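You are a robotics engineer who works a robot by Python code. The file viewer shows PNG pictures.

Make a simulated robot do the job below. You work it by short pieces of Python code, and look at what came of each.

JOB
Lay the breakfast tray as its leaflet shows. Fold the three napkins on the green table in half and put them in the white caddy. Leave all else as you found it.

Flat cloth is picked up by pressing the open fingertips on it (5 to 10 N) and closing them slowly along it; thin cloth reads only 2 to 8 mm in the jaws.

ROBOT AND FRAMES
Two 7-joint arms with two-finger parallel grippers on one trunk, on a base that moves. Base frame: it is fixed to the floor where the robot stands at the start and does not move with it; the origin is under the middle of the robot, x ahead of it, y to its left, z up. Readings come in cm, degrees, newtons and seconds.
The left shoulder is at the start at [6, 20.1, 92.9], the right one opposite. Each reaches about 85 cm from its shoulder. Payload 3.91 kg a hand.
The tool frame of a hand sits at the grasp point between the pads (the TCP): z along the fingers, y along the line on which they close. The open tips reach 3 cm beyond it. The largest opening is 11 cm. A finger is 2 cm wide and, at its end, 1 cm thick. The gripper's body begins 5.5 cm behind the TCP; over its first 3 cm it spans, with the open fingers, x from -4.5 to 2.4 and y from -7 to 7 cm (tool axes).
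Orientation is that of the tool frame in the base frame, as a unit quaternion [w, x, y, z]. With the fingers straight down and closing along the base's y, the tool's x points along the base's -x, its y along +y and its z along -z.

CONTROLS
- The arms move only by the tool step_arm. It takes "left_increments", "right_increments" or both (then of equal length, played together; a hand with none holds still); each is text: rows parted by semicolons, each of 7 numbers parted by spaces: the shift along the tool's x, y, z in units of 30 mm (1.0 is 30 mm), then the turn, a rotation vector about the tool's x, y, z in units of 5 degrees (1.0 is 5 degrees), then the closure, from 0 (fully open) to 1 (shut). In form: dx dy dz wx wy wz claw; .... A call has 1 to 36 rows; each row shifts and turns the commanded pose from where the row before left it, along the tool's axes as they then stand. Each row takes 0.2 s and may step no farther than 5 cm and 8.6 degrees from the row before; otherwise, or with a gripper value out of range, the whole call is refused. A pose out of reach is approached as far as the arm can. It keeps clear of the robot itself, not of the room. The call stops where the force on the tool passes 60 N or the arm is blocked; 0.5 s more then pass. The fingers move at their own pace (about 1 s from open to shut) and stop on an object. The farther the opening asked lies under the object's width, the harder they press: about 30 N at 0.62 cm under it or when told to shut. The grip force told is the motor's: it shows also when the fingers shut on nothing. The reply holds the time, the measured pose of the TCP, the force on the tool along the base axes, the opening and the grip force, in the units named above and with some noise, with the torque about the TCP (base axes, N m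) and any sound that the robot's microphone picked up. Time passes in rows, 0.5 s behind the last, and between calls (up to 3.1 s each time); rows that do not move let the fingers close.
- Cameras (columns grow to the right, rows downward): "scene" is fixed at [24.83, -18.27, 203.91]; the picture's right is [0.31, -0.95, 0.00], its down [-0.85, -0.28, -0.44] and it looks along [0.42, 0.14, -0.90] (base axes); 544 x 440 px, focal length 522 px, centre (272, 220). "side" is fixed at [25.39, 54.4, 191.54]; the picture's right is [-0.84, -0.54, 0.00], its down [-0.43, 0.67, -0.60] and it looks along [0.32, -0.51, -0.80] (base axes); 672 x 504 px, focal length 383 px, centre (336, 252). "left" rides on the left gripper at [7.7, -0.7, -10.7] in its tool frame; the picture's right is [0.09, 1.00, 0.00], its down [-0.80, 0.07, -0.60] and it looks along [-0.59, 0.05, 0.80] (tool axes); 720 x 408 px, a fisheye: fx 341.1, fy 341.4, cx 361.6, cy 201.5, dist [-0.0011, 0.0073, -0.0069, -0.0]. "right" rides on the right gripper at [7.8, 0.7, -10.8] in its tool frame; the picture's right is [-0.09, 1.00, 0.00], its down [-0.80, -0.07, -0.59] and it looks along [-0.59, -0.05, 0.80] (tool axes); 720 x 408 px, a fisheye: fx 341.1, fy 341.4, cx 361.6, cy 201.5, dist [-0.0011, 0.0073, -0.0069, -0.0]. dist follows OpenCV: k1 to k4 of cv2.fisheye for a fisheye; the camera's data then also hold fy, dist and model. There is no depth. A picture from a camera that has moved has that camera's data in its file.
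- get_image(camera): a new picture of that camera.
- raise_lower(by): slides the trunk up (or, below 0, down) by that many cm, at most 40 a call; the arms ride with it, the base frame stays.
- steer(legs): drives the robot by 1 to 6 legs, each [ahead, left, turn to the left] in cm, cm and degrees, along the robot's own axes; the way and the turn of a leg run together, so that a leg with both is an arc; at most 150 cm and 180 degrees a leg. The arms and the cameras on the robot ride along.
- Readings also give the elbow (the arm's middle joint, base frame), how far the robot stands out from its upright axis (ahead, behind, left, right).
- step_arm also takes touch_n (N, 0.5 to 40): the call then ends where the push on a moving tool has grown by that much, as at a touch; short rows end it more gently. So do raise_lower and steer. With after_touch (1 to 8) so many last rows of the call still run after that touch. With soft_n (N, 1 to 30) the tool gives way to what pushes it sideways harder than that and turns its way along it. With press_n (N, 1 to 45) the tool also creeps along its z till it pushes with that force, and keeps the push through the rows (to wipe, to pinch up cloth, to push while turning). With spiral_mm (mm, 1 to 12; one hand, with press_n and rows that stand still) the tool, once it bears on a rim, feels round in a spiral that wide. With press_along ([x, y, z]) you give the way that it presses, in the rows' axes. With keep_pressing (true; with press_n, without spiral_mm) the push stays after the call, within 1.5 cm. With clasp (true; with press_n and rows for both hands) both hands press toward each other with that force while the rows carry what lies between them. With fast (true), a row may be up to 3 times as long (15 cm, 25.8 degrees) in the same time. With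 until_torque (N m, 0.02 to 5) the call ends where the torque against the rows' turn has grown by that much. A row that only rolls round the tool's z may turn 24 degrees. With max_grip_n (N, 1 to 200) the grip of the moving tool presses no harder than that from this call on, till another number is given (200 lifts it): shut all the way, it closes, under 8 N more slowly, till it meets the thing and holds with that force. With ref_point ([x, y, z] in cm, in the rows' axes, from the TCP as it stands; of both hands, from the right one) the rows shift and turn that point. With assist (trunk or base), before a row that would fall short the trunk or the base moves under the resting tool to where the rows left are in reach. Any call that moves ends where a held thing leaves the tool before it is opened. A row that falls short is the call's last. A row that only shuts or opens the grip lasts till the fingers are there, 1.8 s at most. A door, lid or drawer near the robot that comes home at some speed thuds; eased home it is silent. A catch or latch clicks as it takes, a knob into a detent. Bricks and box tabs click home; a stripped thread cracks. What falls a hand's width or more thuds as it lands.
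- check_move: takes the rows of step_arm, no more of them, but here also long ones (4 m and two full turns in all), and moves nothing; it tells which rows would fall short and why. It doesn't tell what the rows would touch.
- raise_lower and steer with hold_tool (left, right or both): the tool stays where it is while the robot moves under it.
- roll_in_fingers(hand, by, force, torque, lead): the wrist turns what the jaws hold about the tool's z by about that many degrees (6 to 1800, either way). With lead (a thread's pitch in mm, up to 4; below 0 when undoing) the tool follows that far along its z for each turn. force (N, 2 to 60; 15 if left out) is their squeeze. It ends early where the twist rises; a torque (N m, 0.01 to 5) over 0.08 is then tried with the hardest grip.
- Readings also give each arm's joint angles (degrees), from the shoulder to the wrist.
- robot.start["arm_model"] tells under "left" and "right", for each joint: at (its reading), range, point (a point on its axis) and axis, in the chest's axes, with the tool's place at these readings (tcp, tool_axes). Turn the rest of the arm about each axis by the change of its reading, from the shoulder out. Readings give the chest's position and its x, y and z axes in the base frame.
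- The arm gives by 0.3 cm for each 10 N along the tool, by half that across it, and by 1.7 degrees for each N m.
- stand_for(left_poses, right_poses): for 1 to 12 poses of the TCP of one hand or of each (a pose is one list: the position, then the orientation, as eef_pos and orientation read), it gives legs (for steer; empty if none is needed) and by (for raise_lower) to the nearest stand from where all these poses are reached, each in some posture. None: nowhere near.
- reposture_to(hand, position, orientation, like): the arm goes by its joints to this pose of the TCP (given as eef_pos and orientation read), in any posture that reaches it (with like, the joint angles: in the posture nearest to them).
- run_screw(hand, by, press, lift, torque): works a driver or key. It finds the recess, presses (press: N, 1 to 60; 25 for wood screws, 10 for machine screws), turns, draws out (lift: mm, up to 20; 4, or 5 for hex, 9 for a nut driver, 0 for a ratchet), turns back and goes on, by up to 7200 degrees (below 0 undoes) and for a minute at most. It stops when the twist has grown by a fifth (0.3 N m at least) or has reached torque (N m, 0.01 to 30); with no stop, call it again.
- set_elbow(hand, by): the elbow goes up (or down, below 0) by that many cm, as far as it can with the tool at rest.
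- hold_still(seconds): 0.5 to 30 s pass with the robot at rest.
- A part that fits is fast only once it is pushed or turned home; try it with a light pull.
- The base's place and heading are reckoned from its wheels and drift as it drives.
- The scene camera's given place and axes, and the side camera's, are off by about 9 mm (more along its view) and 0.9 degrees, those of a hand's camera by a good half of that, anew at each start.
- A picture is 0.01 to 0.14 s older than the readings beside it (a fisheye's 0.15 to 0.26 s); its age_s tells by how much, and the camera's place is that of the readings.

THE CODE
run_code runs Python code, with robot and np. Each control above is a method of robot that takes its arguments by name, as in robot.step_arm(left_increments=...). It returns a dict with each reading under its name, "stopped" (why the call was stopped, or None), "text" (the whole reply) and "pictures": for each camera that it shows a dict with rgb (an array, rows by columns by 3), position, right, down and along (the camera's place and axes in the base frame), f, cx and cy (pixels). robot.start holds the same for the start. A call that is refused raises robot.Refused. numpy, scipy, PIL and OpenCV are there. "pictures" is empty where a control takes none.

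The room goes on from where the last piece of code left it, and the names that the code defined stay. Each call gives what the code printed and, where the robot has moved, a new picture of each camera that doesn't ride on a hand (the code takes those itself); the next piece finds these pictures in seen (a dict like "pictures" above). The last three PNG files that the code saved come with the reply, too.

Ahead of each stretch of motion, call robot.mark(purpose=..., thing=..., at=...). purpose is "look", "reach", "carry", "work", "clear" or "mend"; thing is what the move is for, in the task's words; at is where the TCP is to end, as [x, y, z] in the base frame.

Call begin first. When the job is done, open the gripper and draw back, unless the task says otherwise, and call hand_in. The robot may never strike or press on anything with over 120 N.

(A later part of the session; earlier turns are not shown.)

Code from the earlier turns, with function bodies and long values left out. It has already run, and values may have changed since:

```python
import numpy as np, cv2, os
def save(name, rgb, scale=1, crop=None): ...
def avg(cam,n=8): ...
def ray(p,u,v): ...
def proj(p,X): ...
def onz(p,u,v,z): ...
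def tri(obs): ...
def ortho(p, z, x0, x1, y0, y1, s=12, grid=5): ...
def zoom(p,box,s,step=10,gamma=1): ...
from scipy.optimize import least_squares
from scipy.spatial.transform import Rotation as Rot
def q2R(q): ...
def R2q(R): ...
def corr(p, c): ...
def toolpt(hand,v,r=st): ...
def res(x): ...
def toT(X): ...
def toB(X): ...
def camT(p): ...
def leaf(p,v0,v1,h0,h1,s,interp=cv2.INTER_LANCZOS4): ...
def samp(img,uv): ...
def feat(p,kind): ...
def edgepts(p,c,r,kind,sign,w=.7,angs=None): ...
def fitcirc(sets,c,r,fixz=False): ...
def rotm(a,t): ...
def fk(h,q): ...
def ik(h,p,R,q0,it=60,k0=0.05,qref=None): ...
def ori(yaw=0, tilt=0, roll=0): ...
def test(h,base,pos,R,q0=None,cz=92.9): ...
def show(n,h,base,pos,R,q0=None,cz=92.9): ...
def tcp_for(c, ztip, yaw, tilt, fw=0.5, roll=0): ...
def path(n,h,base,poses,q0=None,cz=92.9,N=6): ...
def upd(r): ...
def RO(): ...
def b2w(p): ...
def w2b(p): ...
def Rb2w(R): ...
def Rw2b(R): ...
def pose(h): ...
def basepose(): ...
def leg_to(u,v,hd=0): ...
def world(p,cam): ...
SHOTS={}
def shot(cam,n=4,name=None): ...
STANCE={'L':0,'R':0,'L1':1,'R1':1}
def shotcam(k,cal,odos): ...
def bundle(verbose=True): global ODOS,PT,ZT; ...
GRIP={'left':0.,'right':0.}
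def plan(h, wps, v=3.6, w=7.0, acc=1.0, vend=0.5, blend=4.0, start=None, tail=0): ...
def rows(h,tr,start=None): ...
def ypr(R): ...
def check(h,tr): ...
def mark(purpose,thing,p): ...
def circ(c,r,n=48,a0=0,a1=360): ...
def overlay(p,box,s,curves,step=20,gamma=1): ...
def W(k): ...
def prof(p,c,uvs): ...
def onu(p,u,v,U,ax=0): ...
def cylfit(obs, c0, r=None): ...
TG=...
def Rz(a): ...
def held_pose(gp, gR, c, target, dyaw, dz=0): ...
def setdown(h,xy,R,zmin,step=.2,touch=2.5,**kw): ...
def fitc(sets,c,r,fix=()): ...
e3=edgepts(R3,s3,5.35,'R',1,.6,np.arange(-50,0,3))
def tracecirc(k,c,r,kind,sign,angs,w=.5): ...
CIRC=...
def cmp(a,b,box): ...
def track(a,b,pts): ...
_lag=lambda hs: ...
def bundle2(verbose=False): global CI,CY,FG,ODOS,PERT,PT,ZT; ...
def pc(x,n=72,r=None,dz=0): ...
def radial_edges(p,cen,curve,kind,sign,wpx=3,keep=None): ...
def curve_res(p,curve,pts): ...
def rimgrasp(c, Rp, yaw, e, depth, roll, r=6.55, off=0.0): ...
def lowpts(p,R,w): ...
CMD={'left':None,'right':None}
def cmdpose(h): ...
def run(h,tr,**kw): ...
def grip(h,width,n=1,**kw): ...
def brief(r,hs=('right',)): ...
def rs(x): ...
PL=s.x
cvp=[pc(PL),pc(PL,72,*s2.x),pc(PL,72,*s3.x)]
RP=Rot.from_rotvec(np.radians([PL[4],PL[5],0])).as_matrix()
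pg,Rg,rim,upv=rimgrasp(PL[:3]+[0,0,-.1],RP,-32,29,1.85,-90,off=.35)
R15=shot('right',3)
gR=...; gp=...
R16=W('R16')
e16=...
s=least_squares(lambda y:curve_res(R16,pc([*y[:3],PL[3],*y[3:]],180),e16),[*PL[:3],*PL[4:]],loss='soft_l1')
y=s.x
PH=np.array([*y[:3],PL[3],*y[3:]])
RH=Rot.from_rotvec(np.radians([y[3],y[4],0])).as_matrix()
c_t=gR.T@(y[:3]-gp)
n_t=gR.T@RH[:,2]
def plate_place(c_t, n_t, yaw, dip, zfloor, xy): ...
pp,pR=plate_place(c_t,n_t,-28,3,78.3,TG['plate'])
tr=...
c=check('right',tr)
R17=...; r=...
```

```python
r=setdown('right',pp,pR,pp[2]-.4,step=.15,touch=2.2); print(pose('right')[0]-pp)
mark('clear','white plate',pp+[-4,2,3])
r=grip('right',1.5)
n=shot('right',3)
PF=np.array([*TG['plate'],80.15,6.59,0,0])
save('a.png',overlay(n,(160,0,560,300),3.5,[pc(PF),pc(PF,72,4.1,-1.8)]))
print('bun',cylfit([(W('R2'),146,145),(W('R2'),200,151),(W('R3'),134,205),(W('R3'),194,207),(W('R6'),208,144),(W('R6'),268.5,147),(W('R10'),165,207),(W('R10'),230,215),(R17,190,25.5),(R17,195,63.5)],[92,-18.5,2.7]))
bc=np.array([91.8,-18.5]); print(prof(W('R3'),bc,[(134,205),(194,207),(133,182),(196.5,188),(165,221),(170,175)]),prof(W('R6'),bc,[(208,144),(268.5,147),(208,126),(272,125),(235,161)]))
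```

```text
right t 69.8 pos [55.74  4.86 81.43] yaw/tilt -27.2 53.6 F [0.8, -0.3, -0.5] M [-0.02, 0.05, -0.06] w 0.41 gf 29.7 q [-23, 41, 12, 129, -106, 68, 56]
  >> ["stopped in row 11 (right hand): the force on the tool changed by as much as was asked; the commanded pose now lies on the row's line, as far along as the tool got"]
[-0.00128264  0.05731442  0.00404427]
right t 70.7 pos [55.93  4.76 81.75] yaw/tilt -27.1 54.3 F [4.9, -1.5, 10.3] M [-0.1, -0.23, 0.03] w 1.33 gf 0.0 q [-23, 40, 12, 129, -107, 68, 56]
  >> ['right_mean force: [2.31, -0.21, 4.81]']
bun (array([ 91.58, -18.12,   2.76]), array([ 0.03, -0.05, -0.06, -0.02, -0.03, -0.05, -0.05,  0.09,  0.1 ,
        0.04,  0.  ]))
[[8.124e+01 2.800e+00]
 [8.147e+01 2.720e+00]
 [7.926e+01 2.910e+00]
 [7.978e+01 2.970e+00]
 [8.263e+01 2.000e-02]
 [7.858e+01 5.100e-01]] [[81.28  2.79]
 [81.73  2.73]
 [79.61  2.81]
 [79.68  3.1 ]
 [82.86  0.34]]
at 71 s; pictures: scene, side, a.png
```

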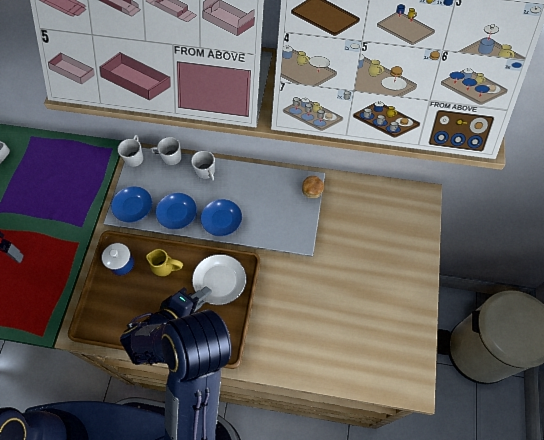

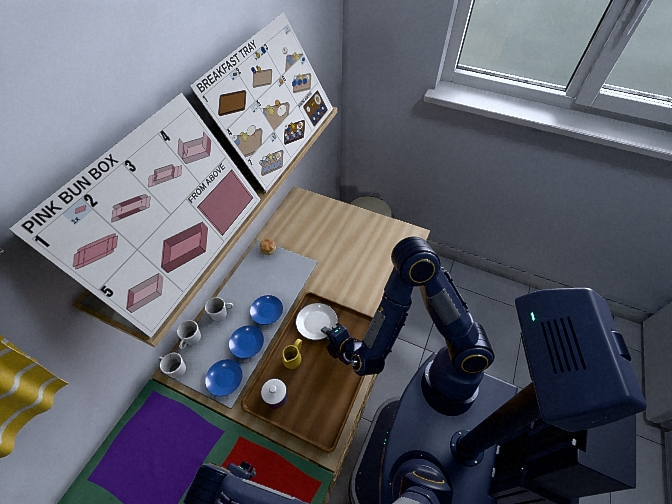

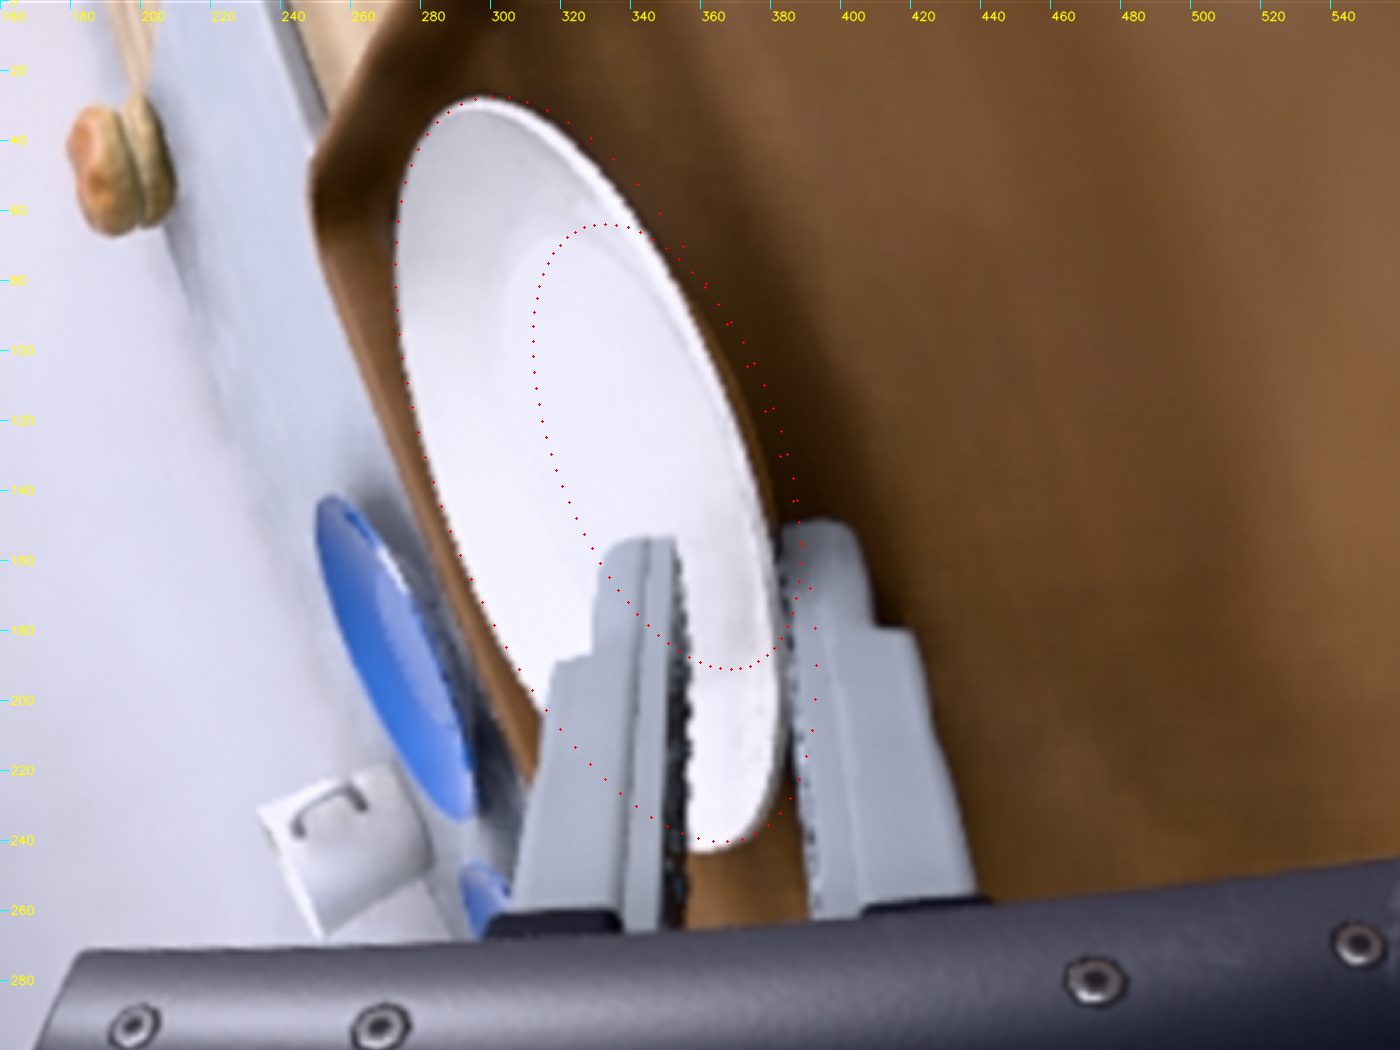

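```python
CMD['right']=(w2b(pp+[0,.05,0]),Rw2b(pR))
p0,R0_=pose('right'); d=np.array([np.cos(np.radians(-27)),np.sin(np.radians(-27)),0])
bc=np.array([91.7,-18.3]); pg,Rg=tcp_for(bc,80.2,-12,40,.9); pre=pg-6*Rg[:,2]
c0=GRIP['right']
tr0=[(p0+[0,0,.08]-.05*d,pR,c0),(p0+[0,0,.15]-.5*d,pR,c0),(p0+[0,0,.27]-1.1*d,pR,c0),(p0+[0,0,.45]-1.8*d,pR,c0),(p0+[0,0,.8]-2.6*d,pR,c0)]
mid=Rot.from_rotvec(.45*Rot.from_matrix(Rg@pR.T).as_rotvec()).as_matrix()@pR
tr1=plan('right',[(p0+[0,0,7]-4*d,pR),(np.array([62,-7,92]),mid),(pre+[-2,0,2],Rg,7.6),(pre,Rg)],start=tr0[-1][:2],tail=2)
c=check('right',tr0+tr1)
if 'every row' in c['text']:
    r=run('right',tr0+tr1); mark('reach','bun',pg)
    R18=shot('right',4,'R18'); STANCE['R18']=1
    save('a.png',overlay(R18,(160,0,560,300),3.5,[circ([*bc,81.4],2.75),circ([*bc,79.6],2.9)]))
    S2=shot('scene',8); D2=shot('side',8)
    save('b.png',np.vstack([ortho(S2,80.15,40,73,-12,38,20),ortho(D2,80.15,40,73,-12,38,20)]))
```

```text
26 rows: every row is in reach
right t 75.9 pos [ 86.92 -17.3   86.85] yaw/tilt -11.5 39.7 F [0.1, 0.5, 0.0] M [-0.05, 0.03, -0.03] w 7.61 gf 0.1 q [14, 53, 18, 52, -51, 39, 24]
  >> ['right_mean force: [0.23, 0.36, 0.05]']
at 76 s; pictures: scene, side, a.png, b.png
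```

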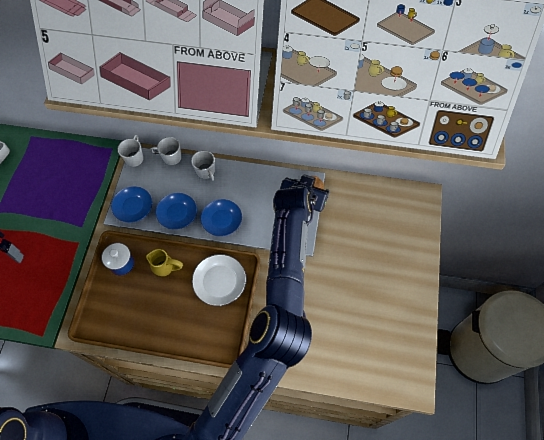

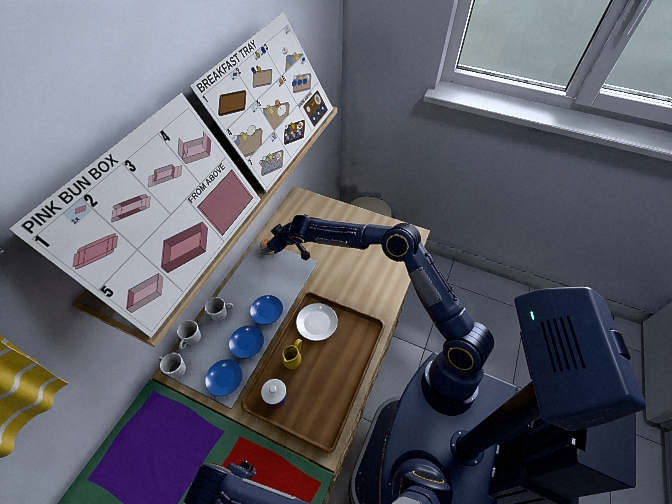

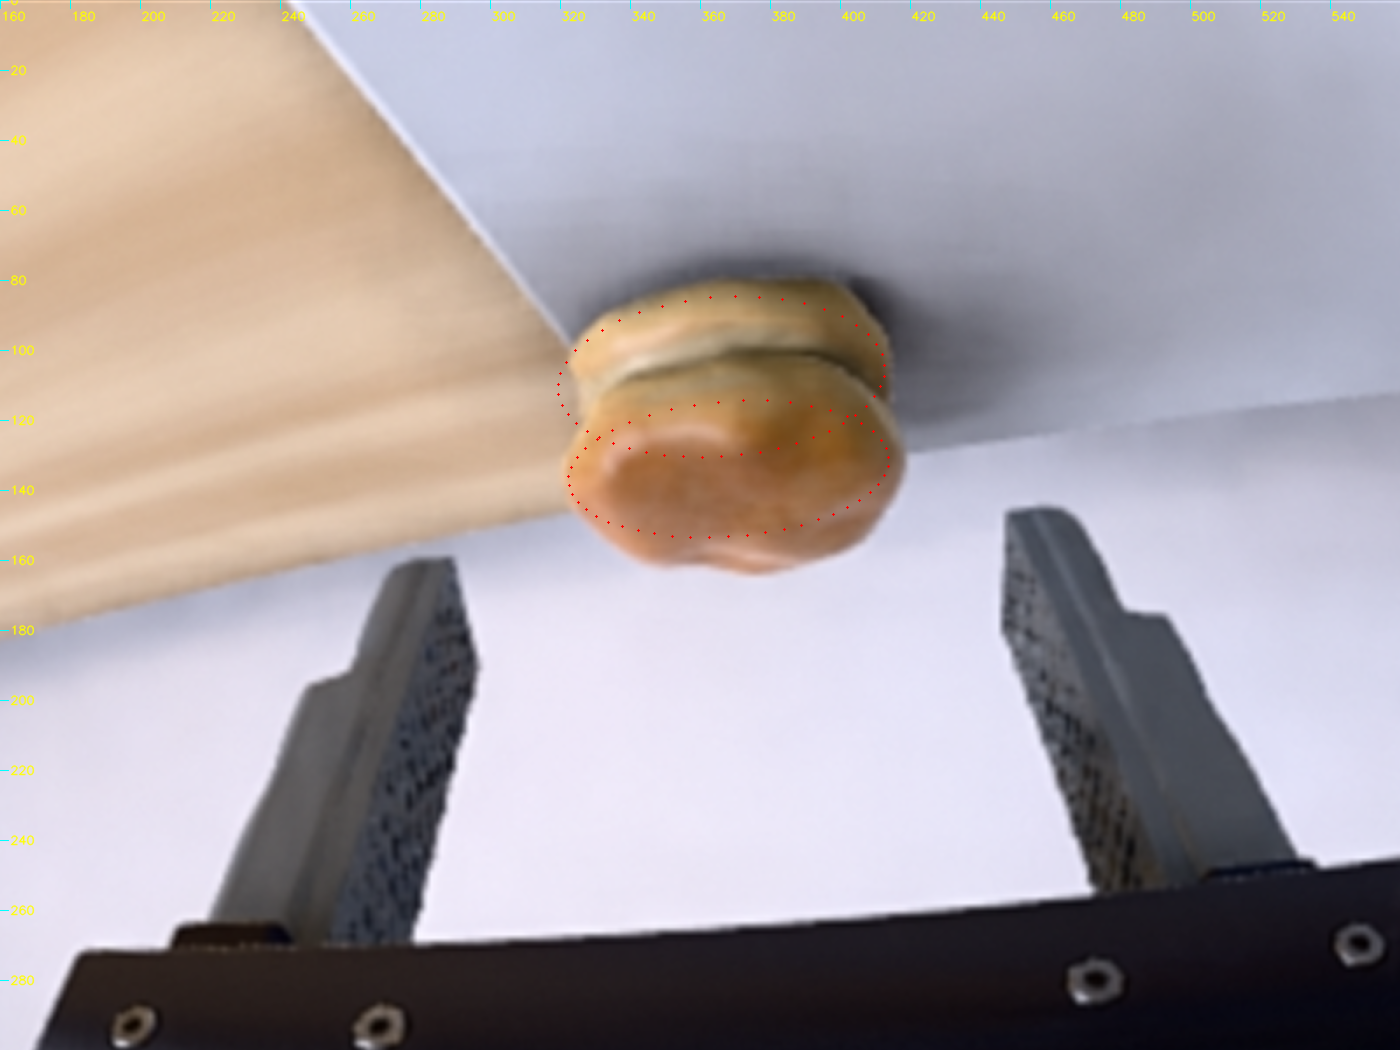

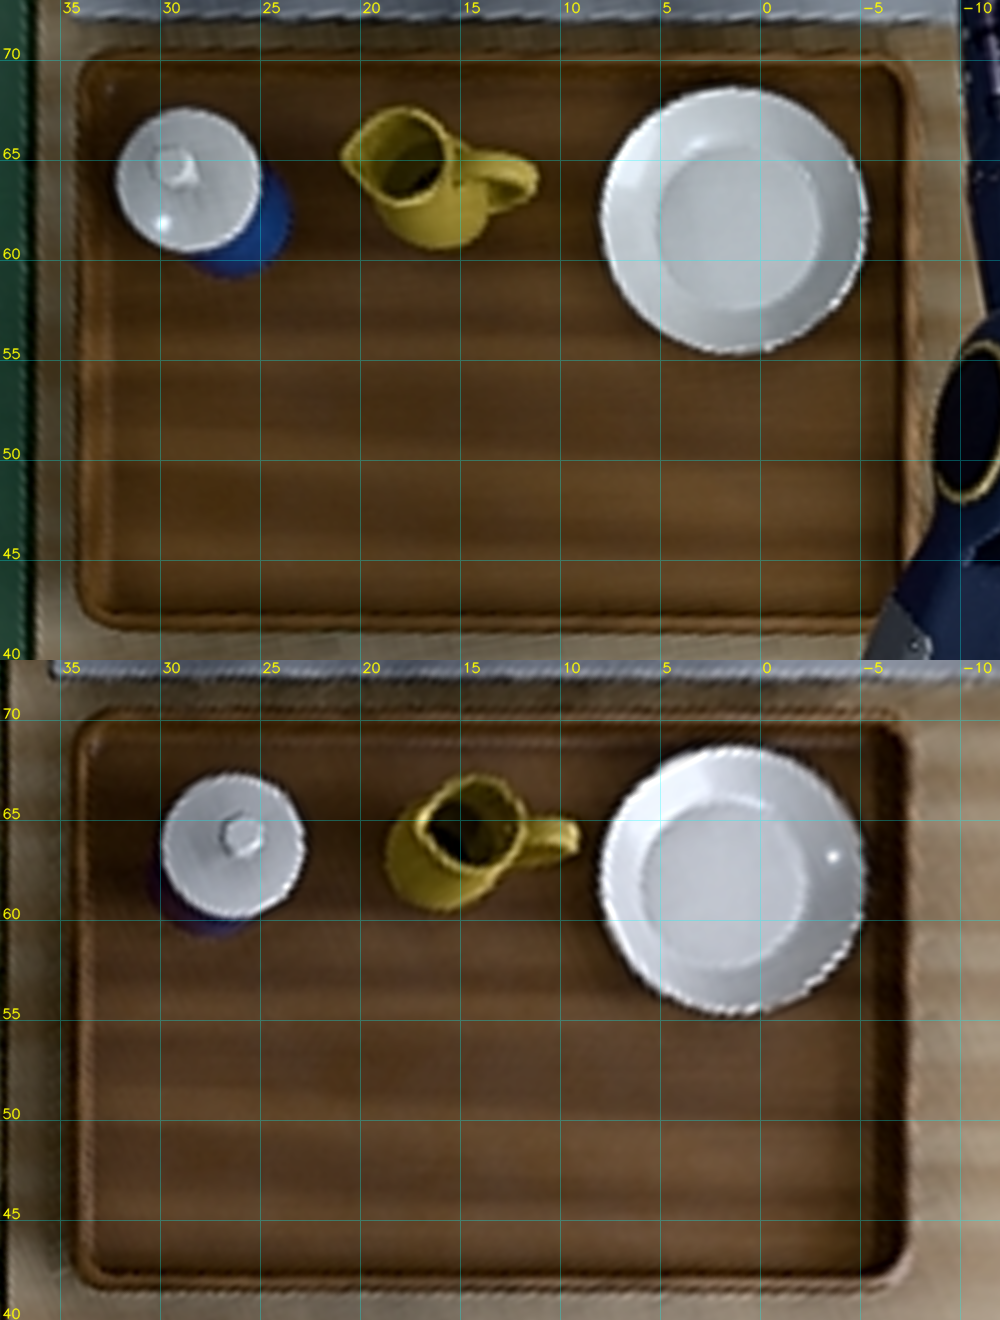

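```python
bc=np.array([91.6,-18.15]); pg,Rg=tcp_for(bc,80.2,-12,40,.9)
r=run('right',plan('right',[(pg,Rg)],v=2,vend=.3),touch_n=4)
r=grip('right',0,max_grip_n=9)
gp,gR=pose('right')
n0=shot('right',2)
PLATE_AT=np.array([62.05,1.35])
pp,pR=held_pose(gp,gR,bc,PLATE_AT,10,.3)
if 4.8<r['right_grip_width']<6.3:
    mark('carry','bun',pp)
    tr=plan('right',[(gp+[-1.5,.5,6],gR),(pp+[0,0,6],pR),(pp+[0,0,1.2],pR)],blend=3,tail=1)
    c=check('right',tr)
    if 'every row' in c['text']:
        r=run('right',tr); n1=shot('right',3)
        save('a.png',np.hstack([zoom(n0,(240,50,500,280),3),overlay(n1,(240,50,500,280),3,[circ([*PLATE_AT,80.15],6.59)])]))
```

```text
right t 78.8 pos [ 90.64 -17.96  82.28] yaw/tilt -11.5 39.7 F [-0.1, 0.4, 0.2] M [-0.04, 0.02, -0.01] w 7.61 gf 0.2 q [14, 65, 19, 38, -49, 41, 18]
right t 81.3 pos [ 90.63 -17.98  82.3 ] yaw/tilt -12.4 39.8 F [0.0, -0.1, 0.1] M [0.01, 0.03, 0.04] w 5.22 gf 4.1 q [14, 65, 18, 38, -50, 41, 19]
  >> ['right_mean force: [0.06, 0.12, 0.22]']
18 rows: every row is in reach
right t 85.3 pos [61.03  1.46 83.67] yaw/tilt -2.7 39.8 F [0.2, 0.0, -0.1] M [0.01, 0.04, 0.01] w 4.6 gf 7.0 q [-13, 25, 2, 122, -101, 27, 100]
at 85 s; pictures: scene, side, a.png
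```

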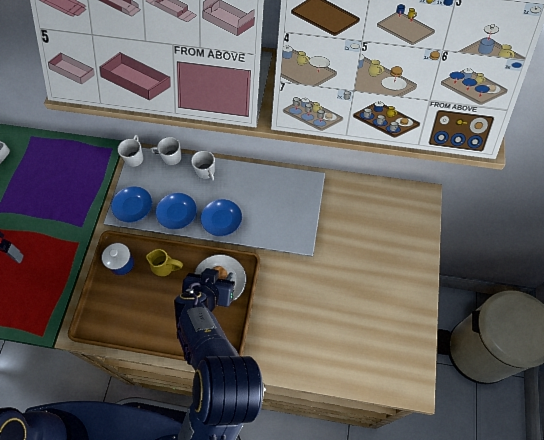

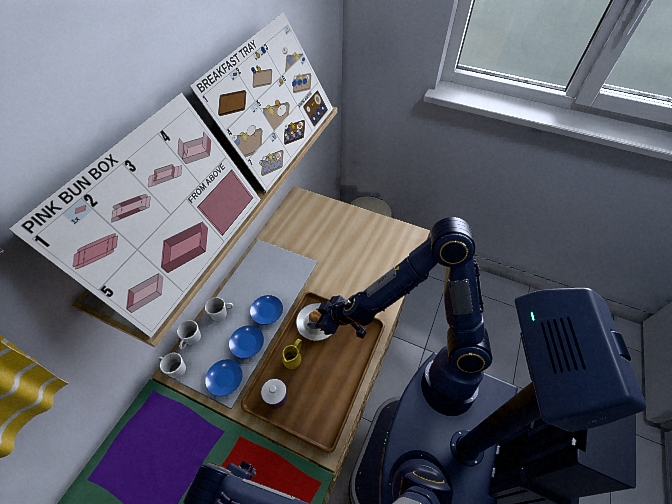

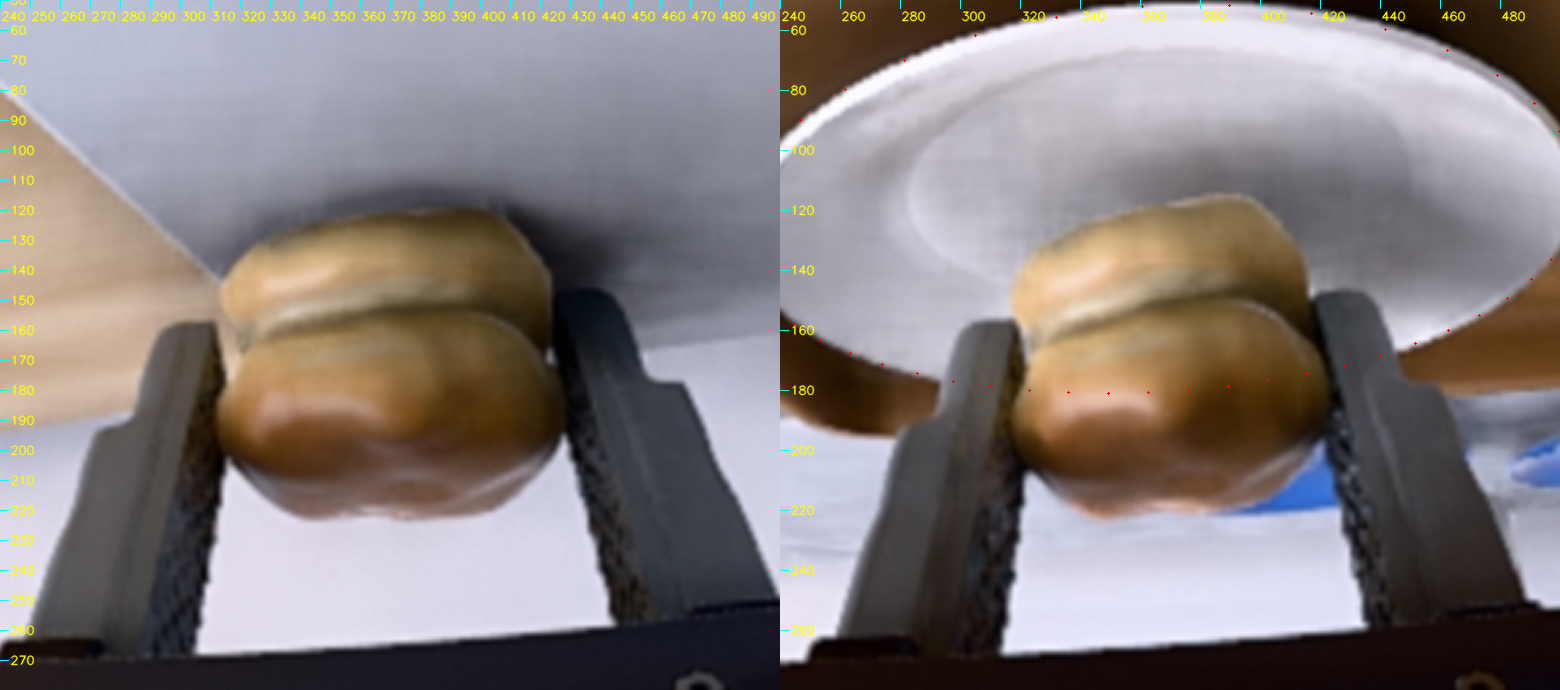

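```python
r=setdown('right',pp,pR,pp[2]-.1,step=.25,touch=1.6); print(pose('right')[0]-pp)
p0,R0_=pose('right')
mark('clear','bun',p0-6*R0_[:,2])
r=grip('right',7.2)
def tool_of(k):
    p,R,w=SHOTS[k]['tool']; return b2w(p),Rb2w(R)
for k,uvs in [('R11',[(368.3,180),(367.8,148)]),('R8',[])]:
    for uv in uvs:
        p,R=tool_of(k); c=W(k); o=R.T@(c['position']-p); d=R.T@ray(c,*uv); print(k,uv,(o+d*(0-o[0])/d[0]).round(3))
sc=np.array([79.3,4.28]); pg,Rg=tcp_for(sc,79.35,0,10,.1); pre=pg-3.5*Rg[:,2]
mark('reach','blue saucer',pg)
tr=plan('right',[(p0-4*R0_[:,2]+[0,0,3],R0_),(np.array([68,3,91]),ori(0,22),11),(pre+[-.6,0,2],Rg),(pre,Rg)],blend=3,tail=2)
c=check('right',tr)
if 'every row' in c['text']:
    r=run('right',tr)
    R19=shot('right',5,'R19'); STANCE['R19']=1
    save('a.png',overlay(R19,(160,0,580,280),3.6,[circ([*sc,80],5.27,90)]))
```

```text
right t 87.0 pos [61.04  1.38 82.62] yaw/tilt -2.7 39.8 F [0.2, 0.2, -0.2] M [-0.03, 0.05, 0.0] w 4.6 gf 6.6 q [-12, 27, 2, 123, -105, 27, 105]
  >> ["stopped in row 5 (right hand): the force on the tool changed by as much as was asked; the commanded pose now lies on the row's line, as far along as the tool got"]
[-0.02546342  0.02667168  0.02      ]
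right t 87.8 pos [61.03  1.4  82.67] yaw/tilt -2.9 39.7 F [0.3, 0.4, 0.0] M [-0.04, 0.04, -0.02] w 7.2 gf 0.1 q [-12, 27, 2, 123, -105, 27, 105]
  >> ['right_mean force: [0.27, 0.36, -0.2]']
R11 (368.3, 180) [ 0.    -0.111  2.016]
R11 (367.8, 148) [ 0.    -0.082  5.215]
14 rows: every row is in reach
right t 90.9 pos [78.32  4.25 85.78] yaw/tilt 1.0 10.1 F [0.3, -0.1, 0.1] M [0.01, 0.04, 0.0] w 10.99 gf 0.0 q [-6, 57, 15, 50, -36, 71, 22]
  >> ['right_mean force: [0.39, -0.03, 0.0]']
at 91 s; pictures: scene, side, a.png
```

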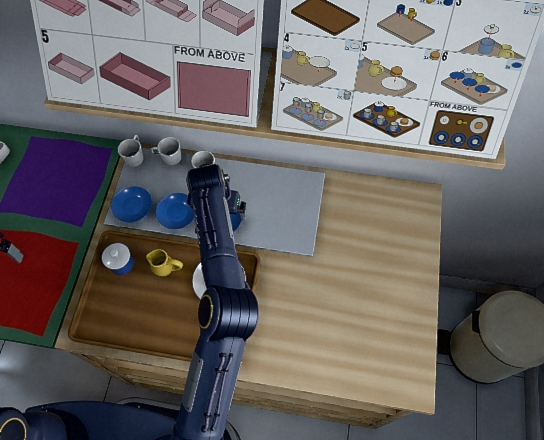

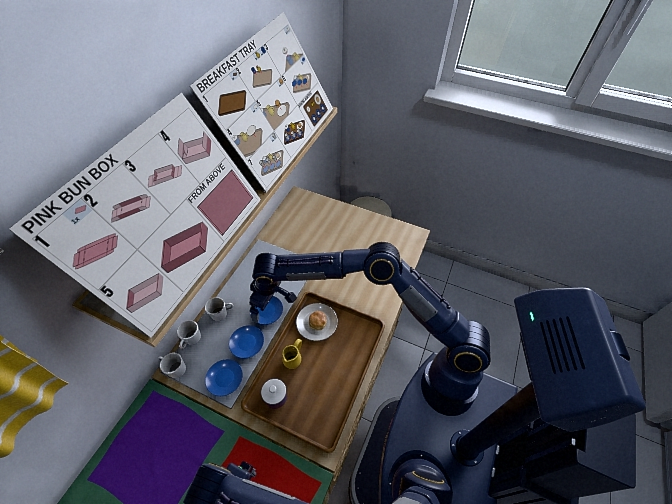

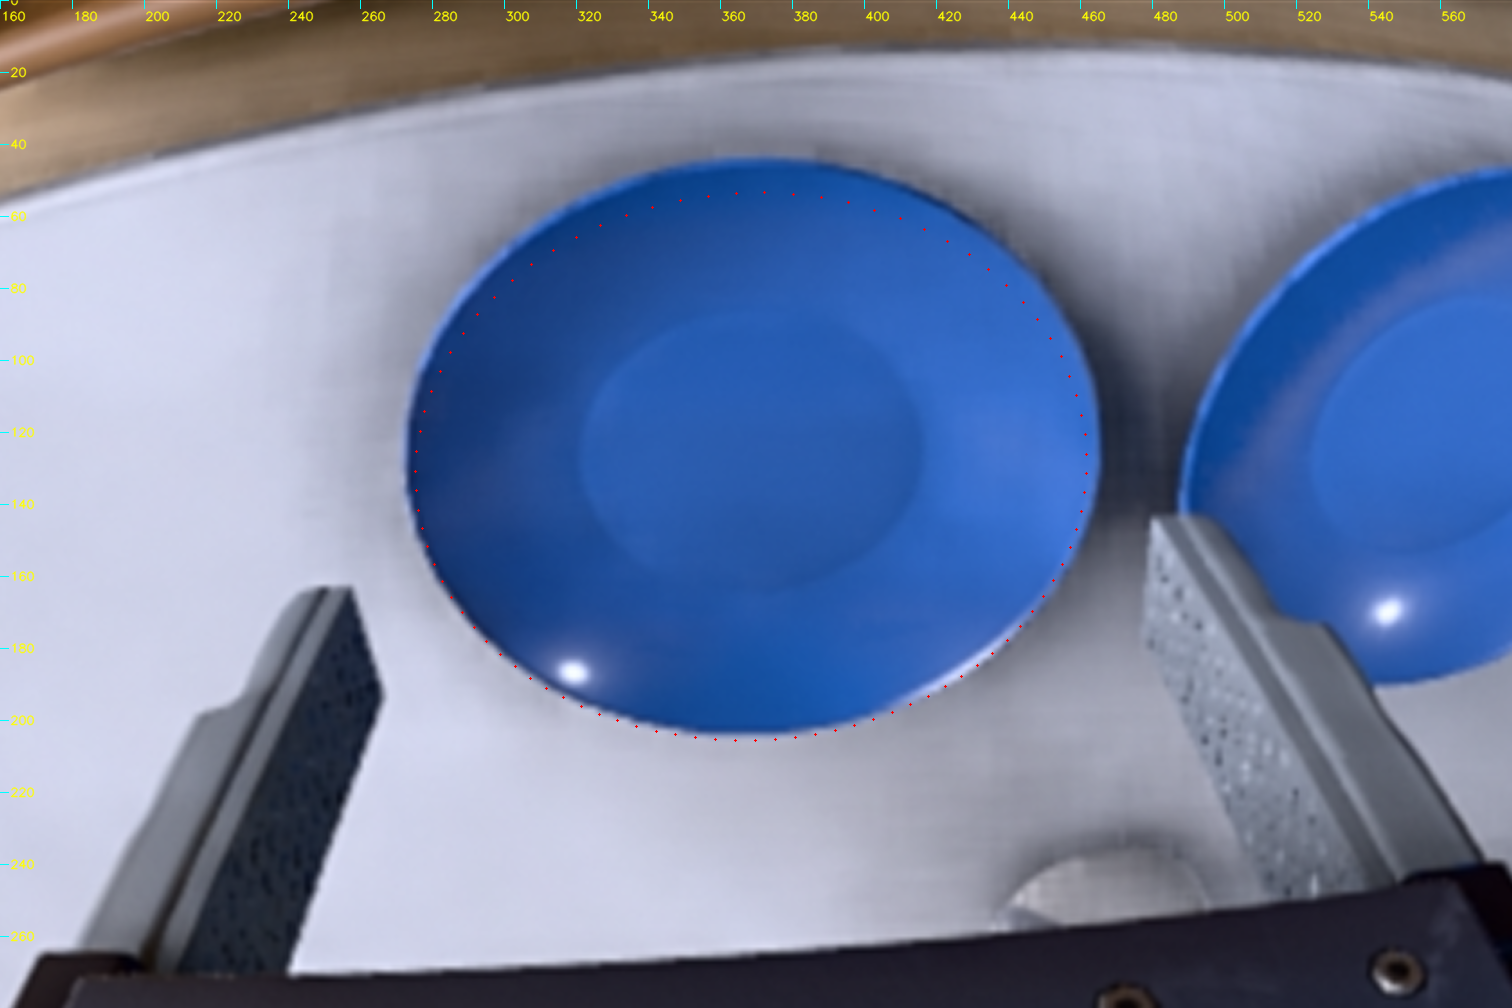

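```python
def intool(k,uv,zt=3.0):
    p,R=tool_of(k); c=W(k); o=R.T@(c['position']-p); d=ray(c,*uv)@R; return o+d*(zt-o[2])/d[2]
for uv in [(257.8,162.7),(266.9,193.5),(479.6,144),(477.2,178)]: print(uv,intool('R19',uv).round(3))
for k,l in [('R18',[(289.5,159.3),(297,190),(447.3,146.3),(446,180)]),('R14',[(343.7,154),(391,149)]),('R10',[(327,155.5),(410,148)]),('R11',[(346,154),(389,149.5)])]:
    print(k,SHOTS[k]['tool'][2],[intool(k,uv).round(2) for uv in l])
def saucer_fit(k,c,z,r=5.33,skip=()):
    p=W(k)
    for it in range(2):
        e=edgepts(p,(c[0],c[1],z),r,'blue',-1,.6 if it==0 else .3,[a for a in range(0,360,5) if not any(lo<=a<=hi for lo,hi in skip)])
        e2=edgepts(p,(c[0],c[1],z),r,'R',1,.6 if it==0 else .3,[a for a in range(0,360,5) if not any(lo<=a<=hi for lo,hi in skip)])
        x,m=fitc([(p,e)],(c[0],c[1],z),r,(2,)); x2,m2=fitc([(p,e2)],(c[0],c[1],z),r,(2,)); c=x[:2]; r=x[3]
    return x,m,x2,m2,e
for z in (79.9,80.1,80.3): print(saucer_fit('R19',sc,z)[:4])
e19=saucer_fit('R19',sc,80.1)[4]
print('joint R19+R3',fitc([(W('R19'),e19),(W('R3'),e3)],(79,4.3,80.1),5.3))
print('R19+R13',fitc([(W('R19'),e19),(W('R13'),CIRC['s3'][1]['R13'])],(79,4.3,80.1),5.3))
R4=W('R4'); print(prof(R4,(79.0,4.3),[(98.7,187),(191,189)]))
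save('a.png',np.hstack([zoom(W('R19'),(235,100,305,215),9,10),zoom(W('R19'),(440,100,510,215),9,10)]))
```

```text
(257.8, 162.7) [ 0.936 -5.527  3.   ]
(266.9, 193.5) [-0.949 -5.527  3.   ]
(479.6, 144) [0.959 5.418 3.   ]
(477.2, 178) [-1.019  5.471  3.   ]
R18 7.61 [array([ 0.96, -3.83,  3.  ]), array([-0.87, -3.82,  3.  ]), array([0.97, 3.8 , 3.  ]), array([-0.97,  3.82,  3.  ])]
R14 2.14 [array([ 0.99, -1.23,  3.  ]), array([1.05, 1.02, 3.  ])]
R10 3.8 [array([ 0.95, -1.99,  3.  ]), array([0.99, 1.97, 3.  ])]
R11 1.84 [array([ 0.93, -1.08,  3.  ]), array([0.99, 0.97, 3.  ])]
(array([79.036,  4.362, 79.9  ,  5.425]), np.float64(0.024), array([79.049,  4.335, 79.9  ,  5.452]), np.float64(0.037))
(array([78.891,  4.365, 80.1  ,  5.354]), np.float64(0.025), array([78.908,  4.337, 80.1  ,  5.379]), np.float64(0.039))
(array([78.748,  4.366, 80.3  ,  5.284]), np.float64(0.022), array([78.766,  4.326, 80.3  ,  5.3  ]), np.float64(0.046))
joint R19+R3 (array([78.727,  4.371, 80.333,  5.275]), np.float64(0.031))
R19+R13 (array([78.834,  4.377, 80.193,  5.326]), np.float64(0.022))
[[79.87  5.21]
 [79.98  5.33]]
at 91 s; pictures: a.png
```

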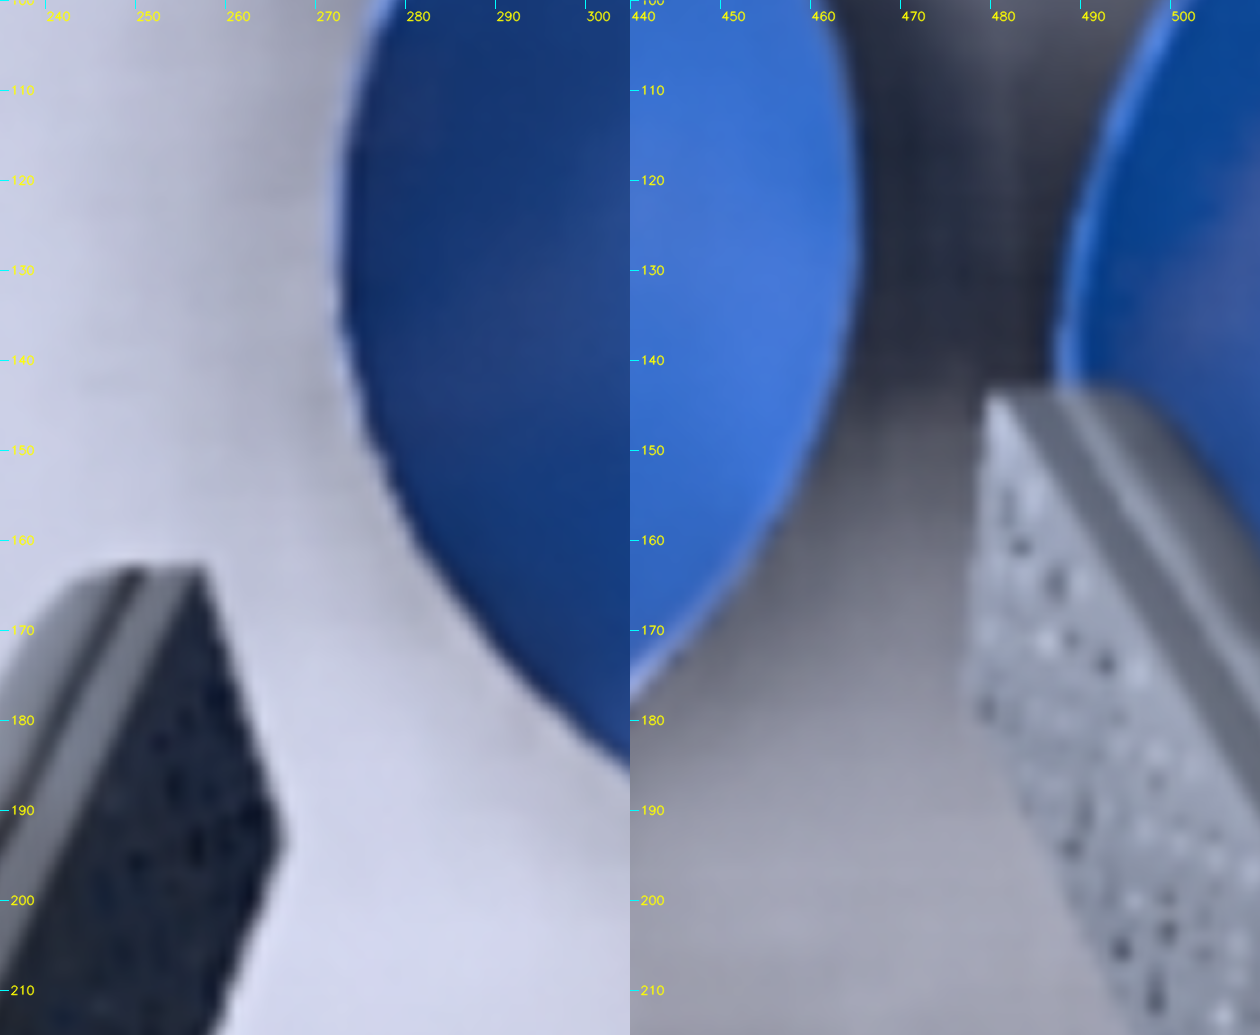

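```python
sc=np.array([78.85,4.41]); pg,Rg=tcp_for(sc,79.4,0,10,.12)
r=run('right',plan('right',[(pg+[0,0,2],Rg),(pg,Rg)],v=.8,blend=.7,vend=.3,tail=1),touch_n=2.5); print(pg)
n=shot('right',3)
save('a.png',overlay(n,(200,40,540,280),4.4,[circ([78.85,4.36,80.2],5.33,90)]))
```

```text
right t 92.6 pos [78.43  4.39 82.3 ] yaw/tilt 0.9 10.3 F [0.3, 0.4, 0.5] M [-0.07, 0.04, -0.01] w 10.99 gf 0.0 q [-6, 59, 14, 52, -36, 67, 23]
[78.44905547  4.41       82.35442326]
at 93 s; pictures: scene, side, a.png
```

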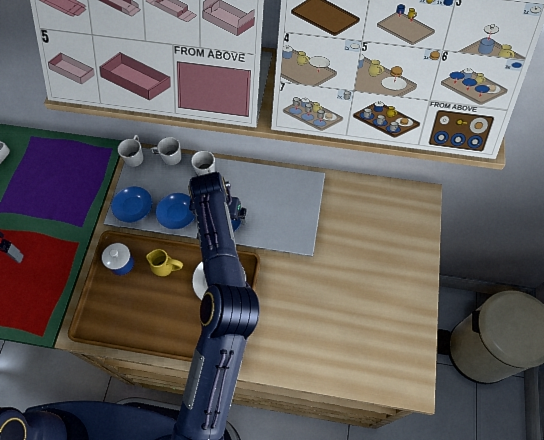

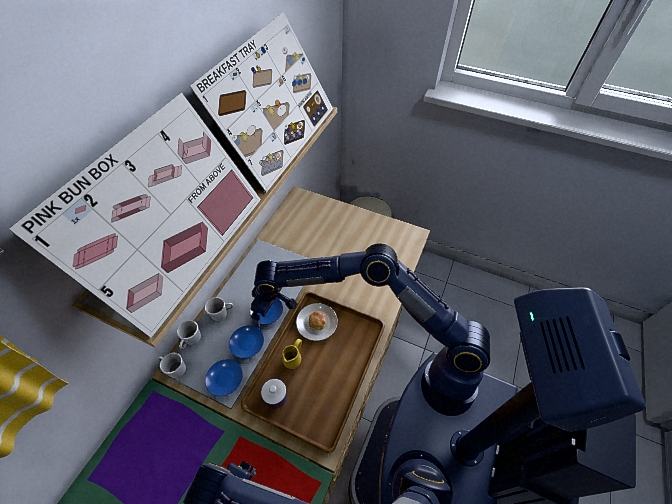

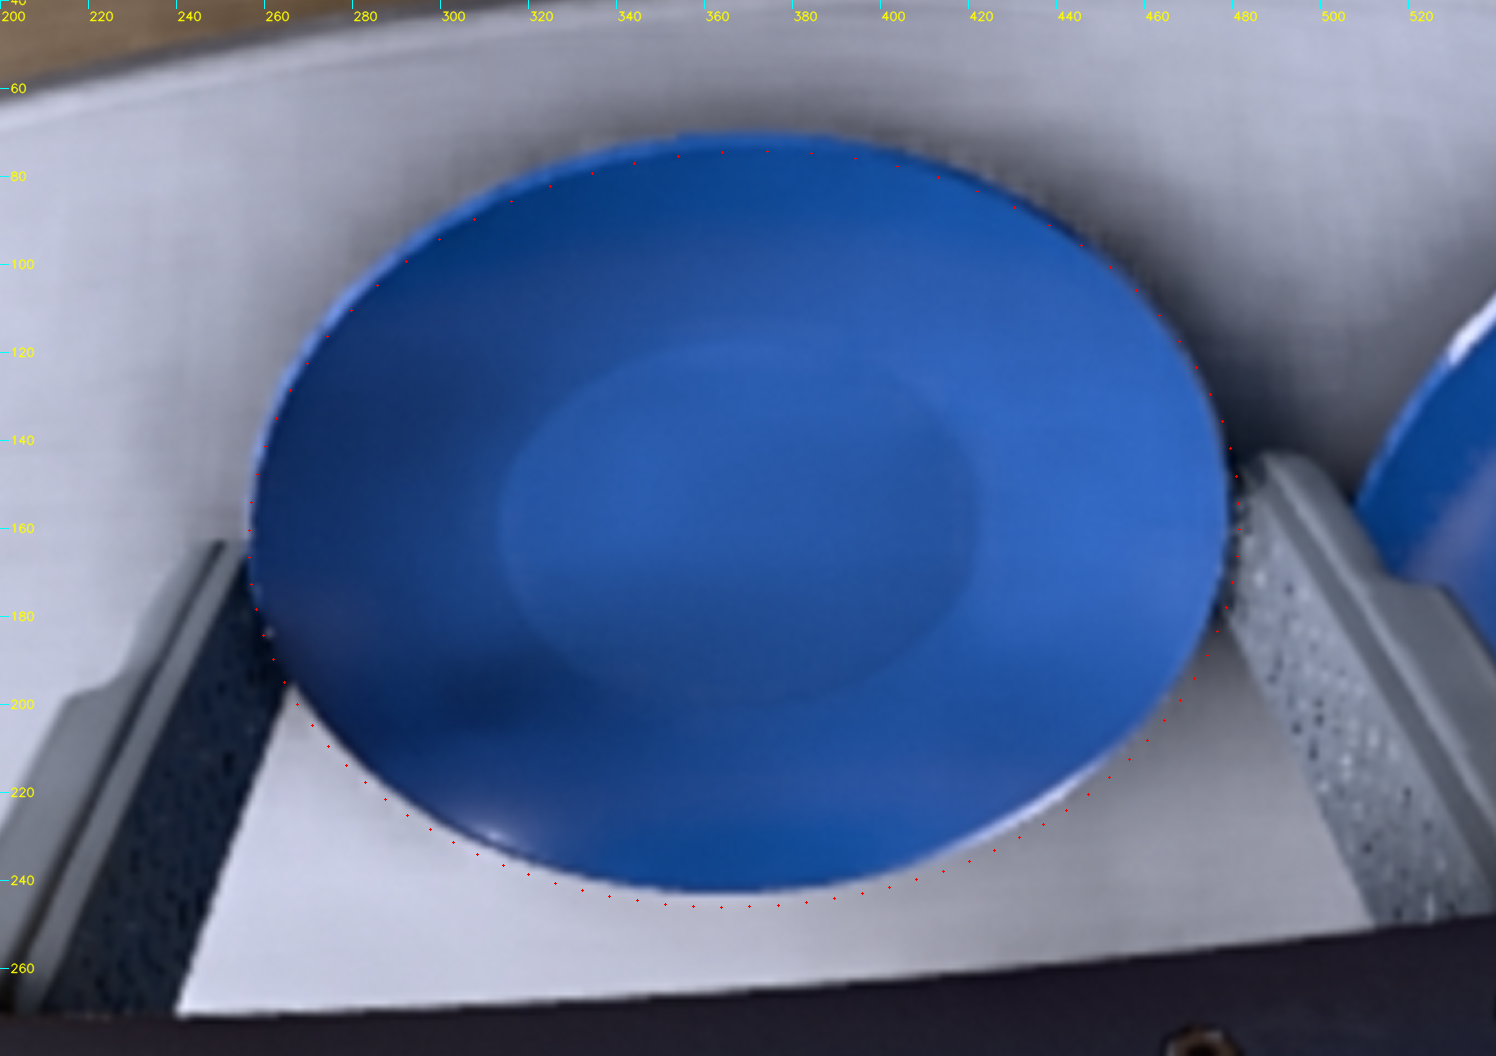

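```python
r=grip('right',0,max_grip_n=20)
gp,gR=pose('right'); n0=shot('right',3,'R20'); STANCE['R20']=1
x=saucer_fit('R20',(78.85,4.36),80.2,skip=[(70,110),(250,290)]); print(x[:4]); sc=x[0][:2]
def carry_saucer(sc,tg,dyaw=0,via=None):
    global pp,pR,n1
    pp,pR=held_pose(gp,gR,sc,tg,dyaw,-.41)
    mark('carry','blue saucer',pp)
    tr=plan('right',[(gp+[-.5,0,10],gR),(pp+[0,0,10.4],pR),(pp+[0,0,1.6],pR)],blend=3.5,tail=2)
    c=check('right',tr)
    if 'every row' in c['text']:
        r=run('right',tr); n1=shot('right',3); p,R=pose('right')
        cc=p+R@gR.T@(np.array([*sc,80.2])-gp); print('saucer centre',cc.round(2))
        save('a.png',overlay(n1,(100,0,640,290),2.8,[circ(cc,5.33,90)]))
if 10.2<r['right_grip_width']<10.9: carry_saucer(sc,TG['sR']+[0.1,.1])
```

```text
right t 93.5 pos [78.42  4.43 82.32] yaw/tilt 0.4 10.0 F [0.4, 0.3, 0.6] M [-0.07, 0.04, -0.02] w 10.72 gf 17.7 q [-6, 60, 14, 52, -36, 67, 23]
  >> ['right_mean force: [0.24, 0.39, 0.51]']
(array([78.788,  4.415, 80.2  ,  5.313]), np.float64(0.028), array([78.818,  4.406, 80.2  ,  5.345]), np.float64(0.033))
20 rows: every row is in reach
right t 97.6 pos [48.44  0.47 83.55] yaw/tilt -0.3 10.0 F [0.1, 0.0, -0.5] M [0.0, 0.02, 0.01] w 10.72 gf 18.2 q [-3, 14, 14, 126, -39, 42, 43]
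  >> ['right_mean force: [0.18, 0.01, -0.8]']
saucer centre [48.81  0.45 81.43]
at 98 s; pictures: scene, side, a.png
```

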